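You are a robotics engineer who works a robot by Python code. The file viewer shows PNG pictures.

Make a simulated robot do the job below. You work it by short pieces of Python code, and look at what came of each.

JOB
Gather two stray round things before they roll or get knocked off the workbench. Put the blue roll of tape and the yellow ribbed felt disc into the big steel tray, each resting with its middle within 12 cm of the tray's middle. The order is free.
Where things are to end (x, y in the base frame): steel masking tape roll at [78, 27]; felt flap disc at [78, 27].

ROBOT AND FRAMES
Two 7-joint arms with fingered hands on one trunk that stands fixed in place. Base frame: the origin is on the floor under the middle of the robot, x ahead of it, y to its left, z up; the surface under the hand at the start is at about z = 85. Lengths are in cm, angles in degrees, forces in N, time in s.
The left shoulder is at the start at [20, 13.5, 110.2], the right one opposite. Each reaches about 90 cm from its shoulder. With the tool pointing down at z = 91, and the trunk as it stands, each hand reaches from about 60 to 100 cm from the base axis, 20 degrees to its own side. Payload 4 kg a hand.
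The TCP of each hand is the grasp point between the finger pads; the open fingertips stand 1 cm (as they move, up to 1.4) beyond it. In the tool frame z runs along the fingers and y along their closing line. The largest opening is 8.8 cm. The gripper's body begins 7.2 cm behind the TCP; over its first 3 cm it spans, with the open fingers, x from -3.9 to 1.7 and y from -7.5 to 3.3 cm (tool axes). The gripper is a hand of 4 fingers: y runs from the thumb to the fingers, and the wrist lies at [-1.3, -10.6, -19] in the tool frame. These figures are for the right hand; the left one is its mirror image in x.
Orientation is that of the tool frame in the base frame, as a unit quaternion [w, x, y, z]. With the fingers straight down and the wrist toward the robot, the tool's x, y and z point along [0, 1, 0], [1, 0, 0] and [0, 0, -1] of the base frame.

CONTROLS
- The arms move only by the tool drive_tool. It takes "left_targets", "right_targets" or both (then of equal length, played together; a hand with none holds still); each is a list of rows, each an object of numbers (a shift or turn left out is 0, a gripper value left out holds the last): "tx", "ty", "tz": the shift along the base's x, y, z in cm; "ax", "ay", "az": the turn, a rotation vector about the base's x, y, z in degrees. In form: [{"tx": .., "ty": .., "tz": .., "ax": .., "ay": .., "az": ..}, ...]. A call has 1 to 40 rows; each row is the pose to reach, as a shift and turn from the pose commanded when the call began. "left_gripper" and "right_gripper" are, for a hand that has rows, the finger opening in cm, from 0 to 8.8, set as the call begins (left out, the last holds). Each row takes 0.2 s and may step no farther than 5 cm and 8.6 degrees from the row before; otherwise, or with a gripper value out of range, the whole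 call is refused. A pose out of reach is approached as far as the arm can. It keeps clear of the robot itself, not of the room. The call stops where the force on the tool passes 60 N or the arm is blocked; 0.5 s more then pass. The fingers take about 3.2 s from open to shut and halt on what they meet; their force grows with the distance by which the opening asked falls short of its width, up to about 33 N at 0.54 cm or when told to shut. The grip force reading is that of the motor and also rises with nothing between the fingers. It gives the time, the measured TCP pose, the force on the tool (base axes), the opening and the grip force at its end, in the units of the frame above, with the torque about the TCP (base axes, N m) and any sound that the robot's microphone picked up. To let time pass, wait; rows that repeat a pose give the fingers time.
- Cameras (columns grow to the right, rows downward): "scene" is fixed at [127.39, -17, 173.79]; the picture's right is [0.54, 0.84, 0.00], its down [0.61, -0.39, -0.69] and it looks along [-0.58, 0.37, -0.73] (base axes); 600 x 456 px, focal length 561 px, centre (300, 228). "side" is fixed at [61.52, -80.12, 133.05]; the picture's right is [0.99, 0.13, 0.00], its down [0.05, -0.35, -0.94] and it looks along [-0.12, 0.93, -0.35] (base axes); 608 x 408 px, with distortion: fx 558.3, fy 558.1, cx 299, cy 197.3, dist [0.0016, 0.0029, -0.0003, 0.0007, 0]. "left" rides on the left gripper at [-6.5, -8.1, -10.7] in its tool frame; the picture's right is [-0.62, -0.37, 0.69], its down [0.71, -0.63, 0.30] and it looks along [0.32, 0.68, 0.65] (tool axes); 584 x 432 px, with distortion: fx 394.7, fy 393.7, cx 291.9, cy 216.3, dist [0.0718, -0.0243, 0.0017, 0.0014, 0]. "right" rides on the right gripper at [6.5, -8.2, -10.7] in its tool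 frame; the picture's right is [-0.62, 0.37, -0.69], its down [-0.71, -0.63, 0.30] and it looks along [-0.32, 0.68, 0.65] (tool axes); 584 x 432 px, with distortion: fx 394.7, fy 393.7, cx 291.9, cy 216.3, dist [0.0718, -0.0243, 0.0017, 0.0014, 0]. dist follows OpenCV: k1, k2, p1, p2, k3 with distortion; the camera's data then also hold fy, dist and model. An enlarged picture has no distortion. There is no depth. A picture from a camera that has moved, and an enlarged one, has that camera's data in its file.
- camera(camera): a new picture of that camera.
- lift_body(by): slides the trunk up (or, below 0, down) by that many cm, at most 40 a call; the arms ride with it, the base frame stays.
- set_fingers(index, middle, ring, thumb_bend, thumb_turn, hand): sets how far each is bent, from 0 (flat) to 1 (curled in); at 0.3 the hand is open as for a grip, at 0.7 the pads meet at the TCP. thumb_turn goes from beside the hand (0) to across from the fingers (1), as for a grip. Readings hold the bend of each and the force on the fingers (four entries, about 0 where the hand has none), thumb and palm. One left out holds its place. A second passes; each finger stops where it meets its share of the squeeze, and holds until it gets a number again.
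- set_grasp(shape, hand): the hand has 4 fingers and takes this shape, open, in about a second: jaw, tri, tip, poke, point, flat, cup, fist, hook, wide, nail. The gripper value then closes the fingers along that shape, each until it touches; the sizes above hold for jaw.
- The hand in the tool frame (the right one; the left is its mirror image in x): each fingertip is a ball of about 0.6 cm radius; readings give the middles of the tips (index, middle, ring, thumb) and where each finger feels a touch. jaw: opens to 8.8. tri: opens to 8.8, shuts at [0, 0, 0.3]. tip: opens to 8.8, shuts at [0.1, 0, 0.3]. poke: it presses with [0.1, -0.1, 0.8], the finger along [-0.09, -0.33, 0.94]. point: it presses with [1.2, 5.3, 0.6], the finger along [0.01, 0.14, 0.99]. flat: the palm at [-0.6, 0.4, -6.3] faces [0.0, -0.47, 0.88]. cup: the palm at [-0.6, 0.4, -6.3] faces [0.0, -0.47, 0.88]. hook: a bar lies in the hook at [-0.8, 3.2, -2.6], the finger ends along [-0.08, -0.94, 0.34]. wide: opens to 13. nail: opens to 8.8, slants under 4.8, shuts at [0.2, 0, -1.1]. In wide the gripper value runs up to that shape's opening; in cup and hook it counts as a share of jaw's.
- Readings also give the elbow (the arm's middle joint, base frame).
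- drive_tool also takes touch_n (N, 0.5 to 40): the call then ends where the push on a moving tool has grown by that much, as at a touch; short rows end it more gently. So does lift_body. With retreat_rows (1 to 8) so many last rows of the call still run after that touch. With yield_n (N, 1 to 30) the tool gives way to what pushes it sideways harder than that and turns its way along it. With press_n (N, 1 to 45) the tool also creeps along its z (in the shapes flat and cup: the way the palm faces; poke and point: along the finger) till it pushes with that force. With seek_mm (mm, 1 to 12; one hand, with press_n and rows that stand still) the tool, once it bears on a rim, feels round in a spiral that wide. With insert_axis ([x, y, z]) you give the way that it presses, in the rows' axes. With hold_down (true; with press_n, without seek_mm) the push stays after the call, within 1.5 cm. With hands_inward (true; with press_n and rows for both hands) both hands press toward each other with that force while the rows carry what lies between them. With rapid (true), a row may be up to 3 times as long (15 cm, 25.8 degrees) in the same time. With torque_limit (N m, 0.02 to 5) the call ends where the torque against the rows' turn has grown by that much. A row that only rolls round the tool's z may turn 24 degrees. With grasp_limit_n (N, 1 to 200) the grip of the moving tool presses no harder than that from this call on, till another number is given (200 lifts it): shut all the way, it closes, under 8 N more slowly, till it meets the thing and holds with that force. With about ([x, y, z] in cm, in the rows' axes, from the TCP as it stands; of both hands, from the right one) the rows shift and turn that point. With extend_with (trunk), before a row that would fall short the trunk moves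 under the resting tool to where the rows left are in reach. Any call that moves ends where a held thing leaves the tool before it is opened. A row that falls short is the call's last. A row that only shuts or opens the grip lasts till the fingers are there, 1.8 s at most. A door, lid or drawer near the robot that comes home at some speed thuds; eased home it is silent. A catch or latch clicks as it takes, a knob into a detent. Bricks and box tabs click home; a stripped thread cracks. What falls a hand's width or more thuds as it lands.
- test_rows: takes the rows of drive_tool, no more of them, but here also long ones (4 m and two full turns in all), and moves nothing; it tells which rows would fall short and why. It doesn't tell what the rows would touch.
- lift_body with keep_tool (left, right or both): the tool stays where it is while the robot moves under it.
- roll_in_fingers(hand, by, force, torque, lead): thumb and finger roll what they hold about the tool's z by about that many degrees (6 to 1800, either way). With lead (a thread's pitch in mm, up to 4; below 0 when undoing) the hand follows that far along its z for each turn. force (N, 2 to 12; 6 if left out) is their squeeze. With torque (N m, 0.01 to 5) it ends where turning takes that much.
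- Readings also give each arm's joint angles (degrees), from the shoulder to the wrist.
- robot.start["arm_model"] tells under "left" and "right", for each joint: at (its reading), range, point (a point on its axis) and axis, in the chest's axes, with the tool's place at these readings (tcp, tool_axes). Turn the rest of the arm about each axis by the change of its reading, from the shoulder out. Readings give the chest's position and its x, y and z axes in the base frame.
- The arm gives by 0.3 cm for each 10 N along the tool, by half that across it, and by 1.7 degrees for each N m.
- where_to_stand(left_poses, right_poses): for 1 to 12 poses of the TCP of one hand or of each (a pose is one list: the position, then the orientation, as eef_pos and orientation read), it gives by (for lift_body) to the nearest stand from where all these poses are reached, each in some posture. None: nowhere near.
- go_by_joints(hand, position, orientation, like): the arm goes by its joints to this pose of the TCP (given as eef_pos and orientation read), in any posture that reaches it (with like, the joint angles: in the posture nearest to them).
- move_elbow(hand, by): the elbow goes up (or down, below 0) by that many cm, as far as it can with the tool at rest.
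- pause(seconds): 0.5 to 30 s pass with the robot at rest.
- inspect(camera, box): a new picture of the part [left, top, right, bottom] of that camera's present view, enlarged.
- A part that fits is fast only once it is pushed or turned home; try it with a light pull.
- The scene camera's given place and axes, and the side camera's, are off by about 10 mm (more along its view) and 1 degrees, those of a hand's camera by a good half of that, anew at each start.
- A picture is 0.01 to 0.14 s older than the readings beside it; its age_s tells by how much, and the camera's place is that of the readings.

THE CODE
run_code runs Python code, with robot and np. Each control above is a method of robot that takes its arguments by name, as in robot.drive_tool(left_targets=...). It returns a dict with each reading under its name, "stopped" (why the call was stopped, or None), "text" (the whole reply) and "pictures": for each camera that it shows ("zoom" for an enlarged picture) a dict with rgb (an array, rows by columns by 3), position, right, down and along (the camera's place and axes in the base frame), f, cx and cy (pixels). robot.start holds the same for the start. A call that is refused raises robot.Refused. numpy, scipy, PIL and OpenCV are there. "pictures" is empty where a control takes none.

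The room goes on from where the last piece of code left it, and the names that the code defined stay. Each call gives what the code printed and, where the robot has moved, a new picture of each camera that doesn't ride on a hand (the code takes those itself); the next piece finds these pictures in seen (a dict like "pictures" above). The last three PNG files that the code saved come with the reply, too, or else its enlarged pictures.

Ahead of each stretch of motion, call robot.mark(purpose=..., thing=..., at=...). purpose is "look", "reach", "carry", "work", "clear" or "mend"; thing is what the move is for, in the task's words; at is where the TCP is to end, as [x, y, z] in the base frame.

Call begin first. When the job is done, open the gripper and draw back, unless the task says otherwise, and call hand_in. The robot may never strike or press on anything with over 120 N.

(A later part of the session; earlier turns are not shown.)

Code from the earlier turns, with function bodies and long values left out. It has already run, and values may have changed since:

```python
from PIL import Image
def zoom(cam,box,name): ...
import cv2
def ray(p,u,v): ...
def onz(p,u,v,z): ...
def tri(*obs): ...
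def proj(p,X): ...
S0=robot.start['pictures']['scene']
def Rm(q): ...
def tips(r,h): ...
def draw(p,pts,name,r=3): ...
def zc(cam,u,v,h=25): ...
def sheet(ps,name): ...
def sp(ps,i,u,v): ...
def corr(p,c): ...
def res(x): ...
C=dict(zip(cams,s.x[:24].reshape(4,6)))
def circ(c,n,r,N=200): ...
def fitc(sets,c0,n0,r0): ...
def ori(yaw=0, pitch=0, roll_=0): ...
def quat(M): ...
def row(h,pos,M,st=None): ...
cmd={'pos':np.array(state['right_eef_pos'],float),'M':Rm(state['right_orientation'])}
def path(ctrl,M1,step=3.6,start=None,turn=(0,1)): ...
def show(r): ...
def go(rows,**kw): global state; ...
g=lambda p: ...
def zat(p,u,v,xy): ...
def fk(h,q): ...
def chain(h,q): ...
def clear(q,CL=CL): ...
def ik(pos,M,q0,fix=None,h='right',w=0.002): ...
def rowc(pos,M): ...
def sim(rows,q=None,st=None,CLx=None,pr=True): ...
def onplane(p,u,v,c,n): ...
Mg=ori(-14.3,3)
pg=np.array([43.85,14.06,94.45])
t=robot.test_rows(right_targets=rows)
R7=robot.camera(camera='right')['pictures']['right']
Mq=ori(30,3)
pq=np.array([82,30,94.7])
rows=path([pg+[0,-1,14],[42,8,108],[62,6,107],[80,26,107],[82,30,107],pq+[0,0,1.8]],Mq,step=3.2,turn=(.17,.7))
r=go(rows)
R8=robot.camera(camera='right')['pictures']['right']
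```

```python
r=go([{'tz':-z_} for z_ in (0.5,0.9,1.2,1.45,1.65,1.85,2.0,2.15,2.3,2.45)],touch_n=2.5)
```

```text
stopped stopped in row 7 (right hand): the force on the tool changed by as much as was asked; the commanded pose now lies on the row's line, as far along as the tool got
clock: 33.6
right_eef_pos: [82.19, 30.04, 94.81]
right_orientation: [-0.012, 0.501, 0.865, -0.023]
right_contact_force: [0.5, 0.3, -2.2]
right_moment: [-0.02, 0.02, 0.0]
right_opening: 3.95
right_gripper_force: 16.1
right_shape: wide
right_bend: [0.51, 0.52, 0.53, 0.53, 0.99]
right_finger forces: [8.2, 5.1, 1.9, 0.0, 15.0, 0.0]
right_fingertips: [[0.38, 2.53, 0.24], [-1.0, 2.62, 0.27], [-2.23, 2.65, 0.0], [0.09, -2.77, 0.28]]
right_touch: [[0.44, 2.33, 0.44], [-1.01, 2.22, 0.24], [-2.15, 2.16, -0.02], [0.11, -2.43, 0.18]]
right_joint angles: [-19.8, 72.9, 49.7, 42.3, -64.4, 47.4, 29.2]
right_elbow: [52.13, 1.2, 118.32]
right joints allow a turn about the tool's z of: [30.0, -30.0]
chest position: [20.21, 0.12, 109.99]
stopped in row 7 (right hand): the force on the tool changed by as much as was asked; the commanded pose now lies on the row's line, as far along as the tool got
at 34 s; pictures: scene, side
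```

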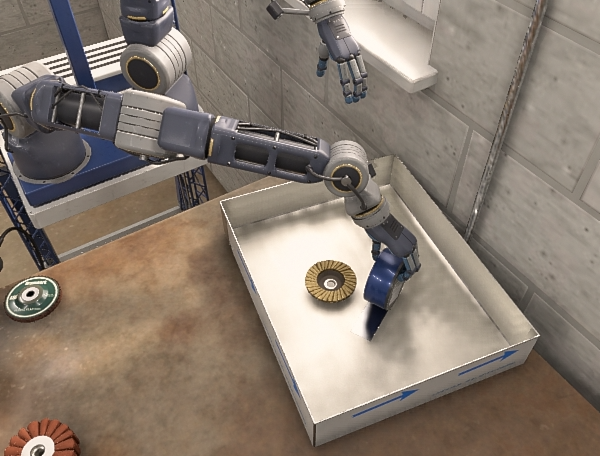

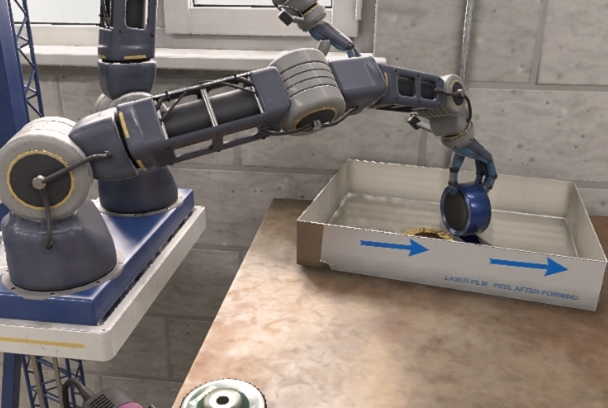

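```python
robot.mark(purpose='clear',thing='blue roll of tape',at=[74,17,110])
r=go([{'tz':-0.1}],right_gripper=8.0)
z=zoom('scene',[290,200,450,350],'z.png')
zs=zoom('side',[400,160,540,260],'zs.png')
back_rows=path([cmd['pos']+[0,0,10],[74,17,110]],cmd['M'],step=3.4)
print(robot.test_rows(right_targets=back_rows)['text']);_=sim(back_rows)
```

```text
stopped None
clock: 34.3
right_eef_pos: [81.98, 30.1, 94.7]
right_orientation: [-0.012, 0.501, 0.865, -0.023]
right_contact_force: [0.3, -0.1, -0.4]
right_moment: [-0.02, 0.03, 0.02]
right_opening: 5.25
right_gripper_force: 0.1
right_shape: wide
right_bend: [0.46, 0.47, 0.47, 0.46, 0.99]
right_finger forces: [0.0, 0.1, 0.1, 0.0, 0.1, 0.0]
right_fingertips: [[0.43, 3.24, 0.32], [-0.96, 3.22, 0.33], [-2.4, 3.05, -0.03], [0.1, -3.35, 0.24]]
right_joint angles: [-19.6, 72.8, 49.5, 43.0, -64.5, 47.1, 29.6]
right_elbow: [52.28, 1.13, 118.46]
right joints allow a turn about the tool's z of: [30.0, -30.0]
chest position: [20.21, 0.12, 109.99]
z.png (456, 600, 3) {'position': array([127.39, -17.  , 173.79]), 'right': array([0.54, 0.84, 0.  ]), 'down': array([ 0.61, -0.39, -0.69]), 'along': array([-0.58,  0.37, -0.73]), 'f': 1704.9, 'cx': 87.2, 'cy': 85.1, 'age_s': 0.082}
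zs.png (410, 608, 3) {'position': array([ 61.52, -80.12, 133.05]), 'right': array([0.99, 0.13, 0.  ]), 'down': array([ 0.05, -0.35, -0.94]), 'along': array([-0.12,  0.93, -0.35]), 'f': 2285.6, 'cx': -395.5, 'cy': 152.6, 'age_s': 0.085}
every row is in reach
right fingertips at the last pose, as now bent (base frame): [[77.4, 19.5, 109.5], [78.2, 18.3, 109.5], [78.7, 17.1, 109.8], [69.8, 14.7, 110.1]]
1 [82. 30. 96.] [-20.  73.  50.  40. -64.  49.  27.] [ 52.   1. 118.] [(19.8, 'cam', 'hand'), (22.3, 'fore', 'hand')]
2 [82. 30. 98.] [-19.  71.  51.  41. -63.  51.  27.] [ 52.   1. 120.] [(18.8, 'cam', 'hand'), (22.7, 'fore', 'hand')]
3 [ 81.  28. 101.] [-17.  66.  52.  47. -62.  51.  29.] [ 52.  -1. 122.] [(17.8, 'cam', 'hand'), (23.5, 'fore', 'hand')]
4 [ 80.  27. 104.] [-13.  61.  52.  54. -62.  51.  31.] [ 51.  -3. 125.] [(17.2, 'cam', 'hand'), (23.0, 'cam', 'wrist')]
5 [ 79.  25. 106.] [ -9.  57.  53.  61. -61.  50.  33.] [ 50.  -6. 128.] [(17.2, 'cam', 'hand'), (21.7, 'cam', 'wrist')]
6 [ 77.  22. 107.] [ -4.  52.  55.  69. -60.  49.  34.] [ 49.  -8. 130.] [(17.6, 'cam', 'hand'), (21.0, 'cam', 'wrist')]
7 [ 76.  20. 109.] [  1.  48.  56.  75. -59.  47.  35.] [ 48. -11. 133.] [(18.6, 'cam', 'hand'), (20.8, 'cam', 'wrist')]
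8 [ 75.  18. 110.] [  4.  45.  58.  80. -57.  46.  35.] [ 47. -13. 134.] [(19.5, 'cam', 'hand'), (21.0, 'cam', 'wrist')]
9 [ 74.  17. 110.] [  7.  43.  59.  83. -57.  45.  35.] [ 46. -13. 135.] [(20.0, 'cam', 'hand'), (21.0, 'cam', 'cam')]
at 35 s; pictures: scene, side, z.png, zs.png
```

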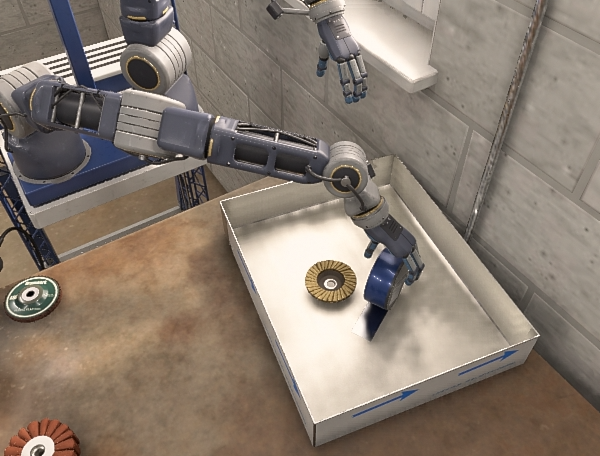

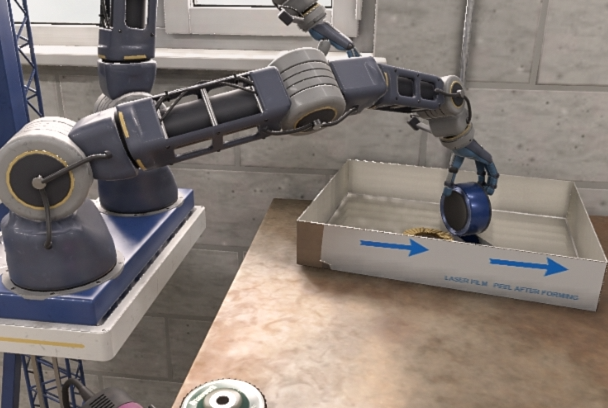

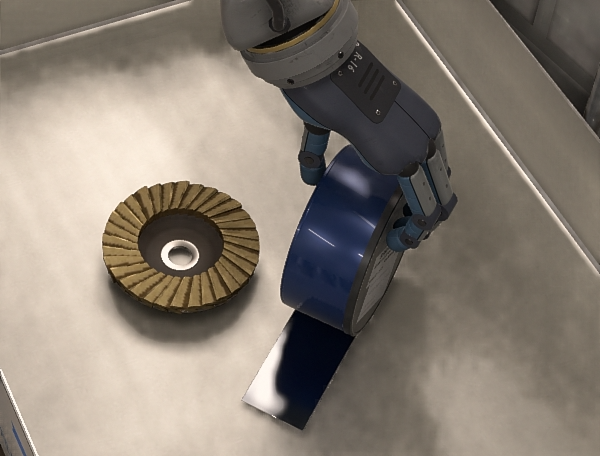

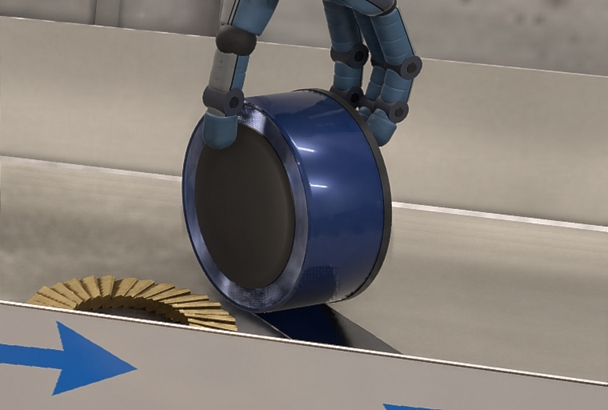

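```python
zprev=z
r=go(back_rows)
z=zoom('scene',[290,200,450,350],'z.png')
zs=zoom('side',[400,160,540,260],'zs.png')
zc_,zsc=corr(z,C['scene']),corr(zs,C['side'])
g=lambda p,b:cv2.cvtColor(p['rgb'],cv2.COLOR_RGB2GRAY).astype(np.float32)[b[1]:b[3],b[0]:b[2]]
print('roll shift px',cv2.phaseCorrelate(g(zprev,[235,260,385,440]),g(z,[235,260,385,440])))
d=onz(zc_,180,255,85.7);print('disc',d,np.linalg.norm(d[:2]-[78,27]))
a,b=onz(zc_,243,401,85.45),onz(zc_,302,430,85.45);u=(b-a)/np.linalg.norm(b-a)
c=(a+b)/2+10.4*np.array([-u[1],u[0],0]);print('roll',c,np.linalg.norm(c[:2]-[78,27]),'back face from side',onz(zsc,245,204,90.75))
S1=robot.camera(camera='scene')['pictures']['scene']
for nm,bx in[('green',[0,265,70,330]),('red',[0,410,90,456]),('tray',[290,390,420,456])]: print(nm,cv2.phaseCorrelate(g(S0,bx),g(S1,bx))[0])
```

```text
stopped None
clock: 36.7
right_eef_pos: [73.88, 16.95, 110.14]
right_orientation: [-0.011, 0.5, 0.865, -0.022]
right_contact_force: [-0.4, -0.8, 0.0]
right_moment: [0.02, 0.0, -0.03]
right_opening: 7.95
right_gripper_force: 0.1
right_shape: wide
right_bend: [0.33, 0.34, 0.34, 0.34, 0.98]
right_finger forces: [0.0, 0.0, 0.0, 0.0, 0.0, 0.0]
right_fingertips: [[0.38, 4.52, 0.31], [-0.87, 4.65, 0.33], [-2.36, 4.57, 0.01], [0.0, -4.69, 0.18]]
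right_joint angles: [6.6, 42.0, 57.7, 84.1, -56.0, 43.9, 35.3]
right_elbow: [45.71, -13.24, 135.42]
right joints allow a turn about the tool's z of: [100.0, -90.0]
chest position: [20.19, 0.1, 110.0]
z.png (456, 600, 3) {'position': array([127.39, -17.  , 173.79]), 'right': array([0.54, 0.84, 0.  ]), 'down': array([ 0.61, -0.39, -0.69]), 'along': array([-0.58,  0.37, -0.73]), 'f': 1704.9, 'cx': 87.2, 'cy': 85.1, 'age_s': 0.091}
zs.png (410, 608, 3) {'position': array([ 61.52, -80.12, 133.05]), 'right': array([0.99, 0.13, 0.  ]), 'down': array([ 0.05, -0.35, -0.94]), 'along': array([-0.12,  0.93, -0.35]), 'f': 2285.6, 'cx': -395.5, 'cy': 152.6, 'age_s': 0.088}
roll shift px ((-0.052287668018351496, -0.07377603412692224), 0.6746522319934987)
disc [74.24 22.44 85.7 ] 5.910419383054456
roll [82.15 29.72 85.45] 4.964638243340162 back face from side [80.17 29.1  90.75]
green (-0.04402644308174786, -0.012843935643040538)
red (-0.04704463256475577, 0.013220049950835033)
tray (0.542178492195049, 0.005720283355842071)
at 37 s; pictures: scene, side, z.png, zs.png
```

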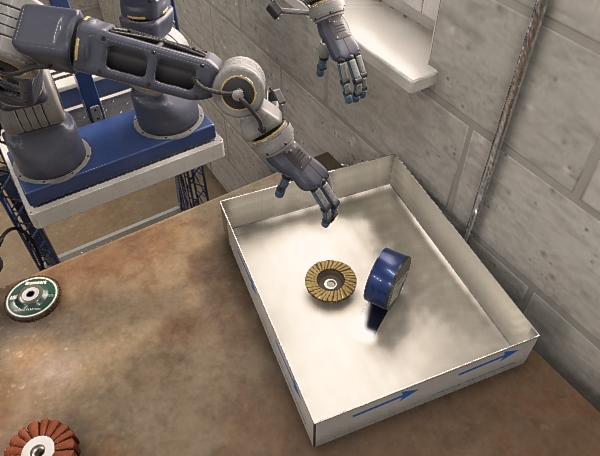

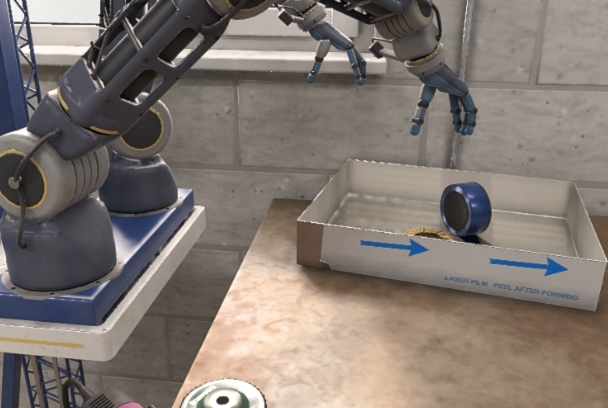

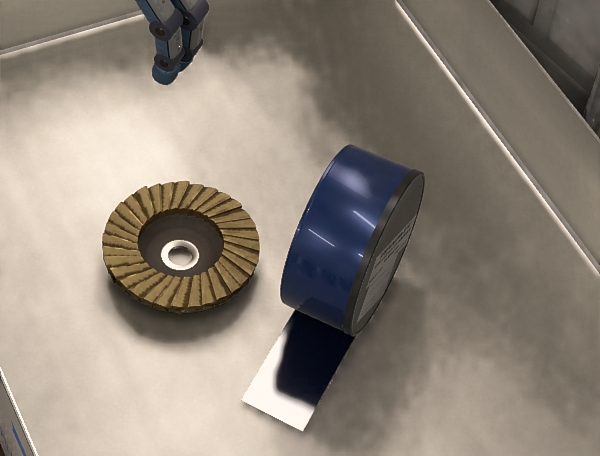

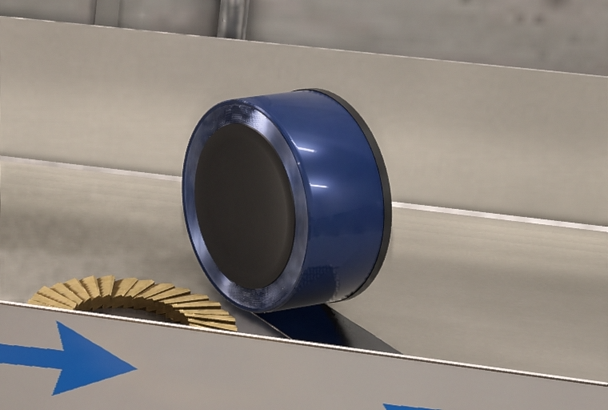

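Request:
hand_in()

```text
Handed in.
```

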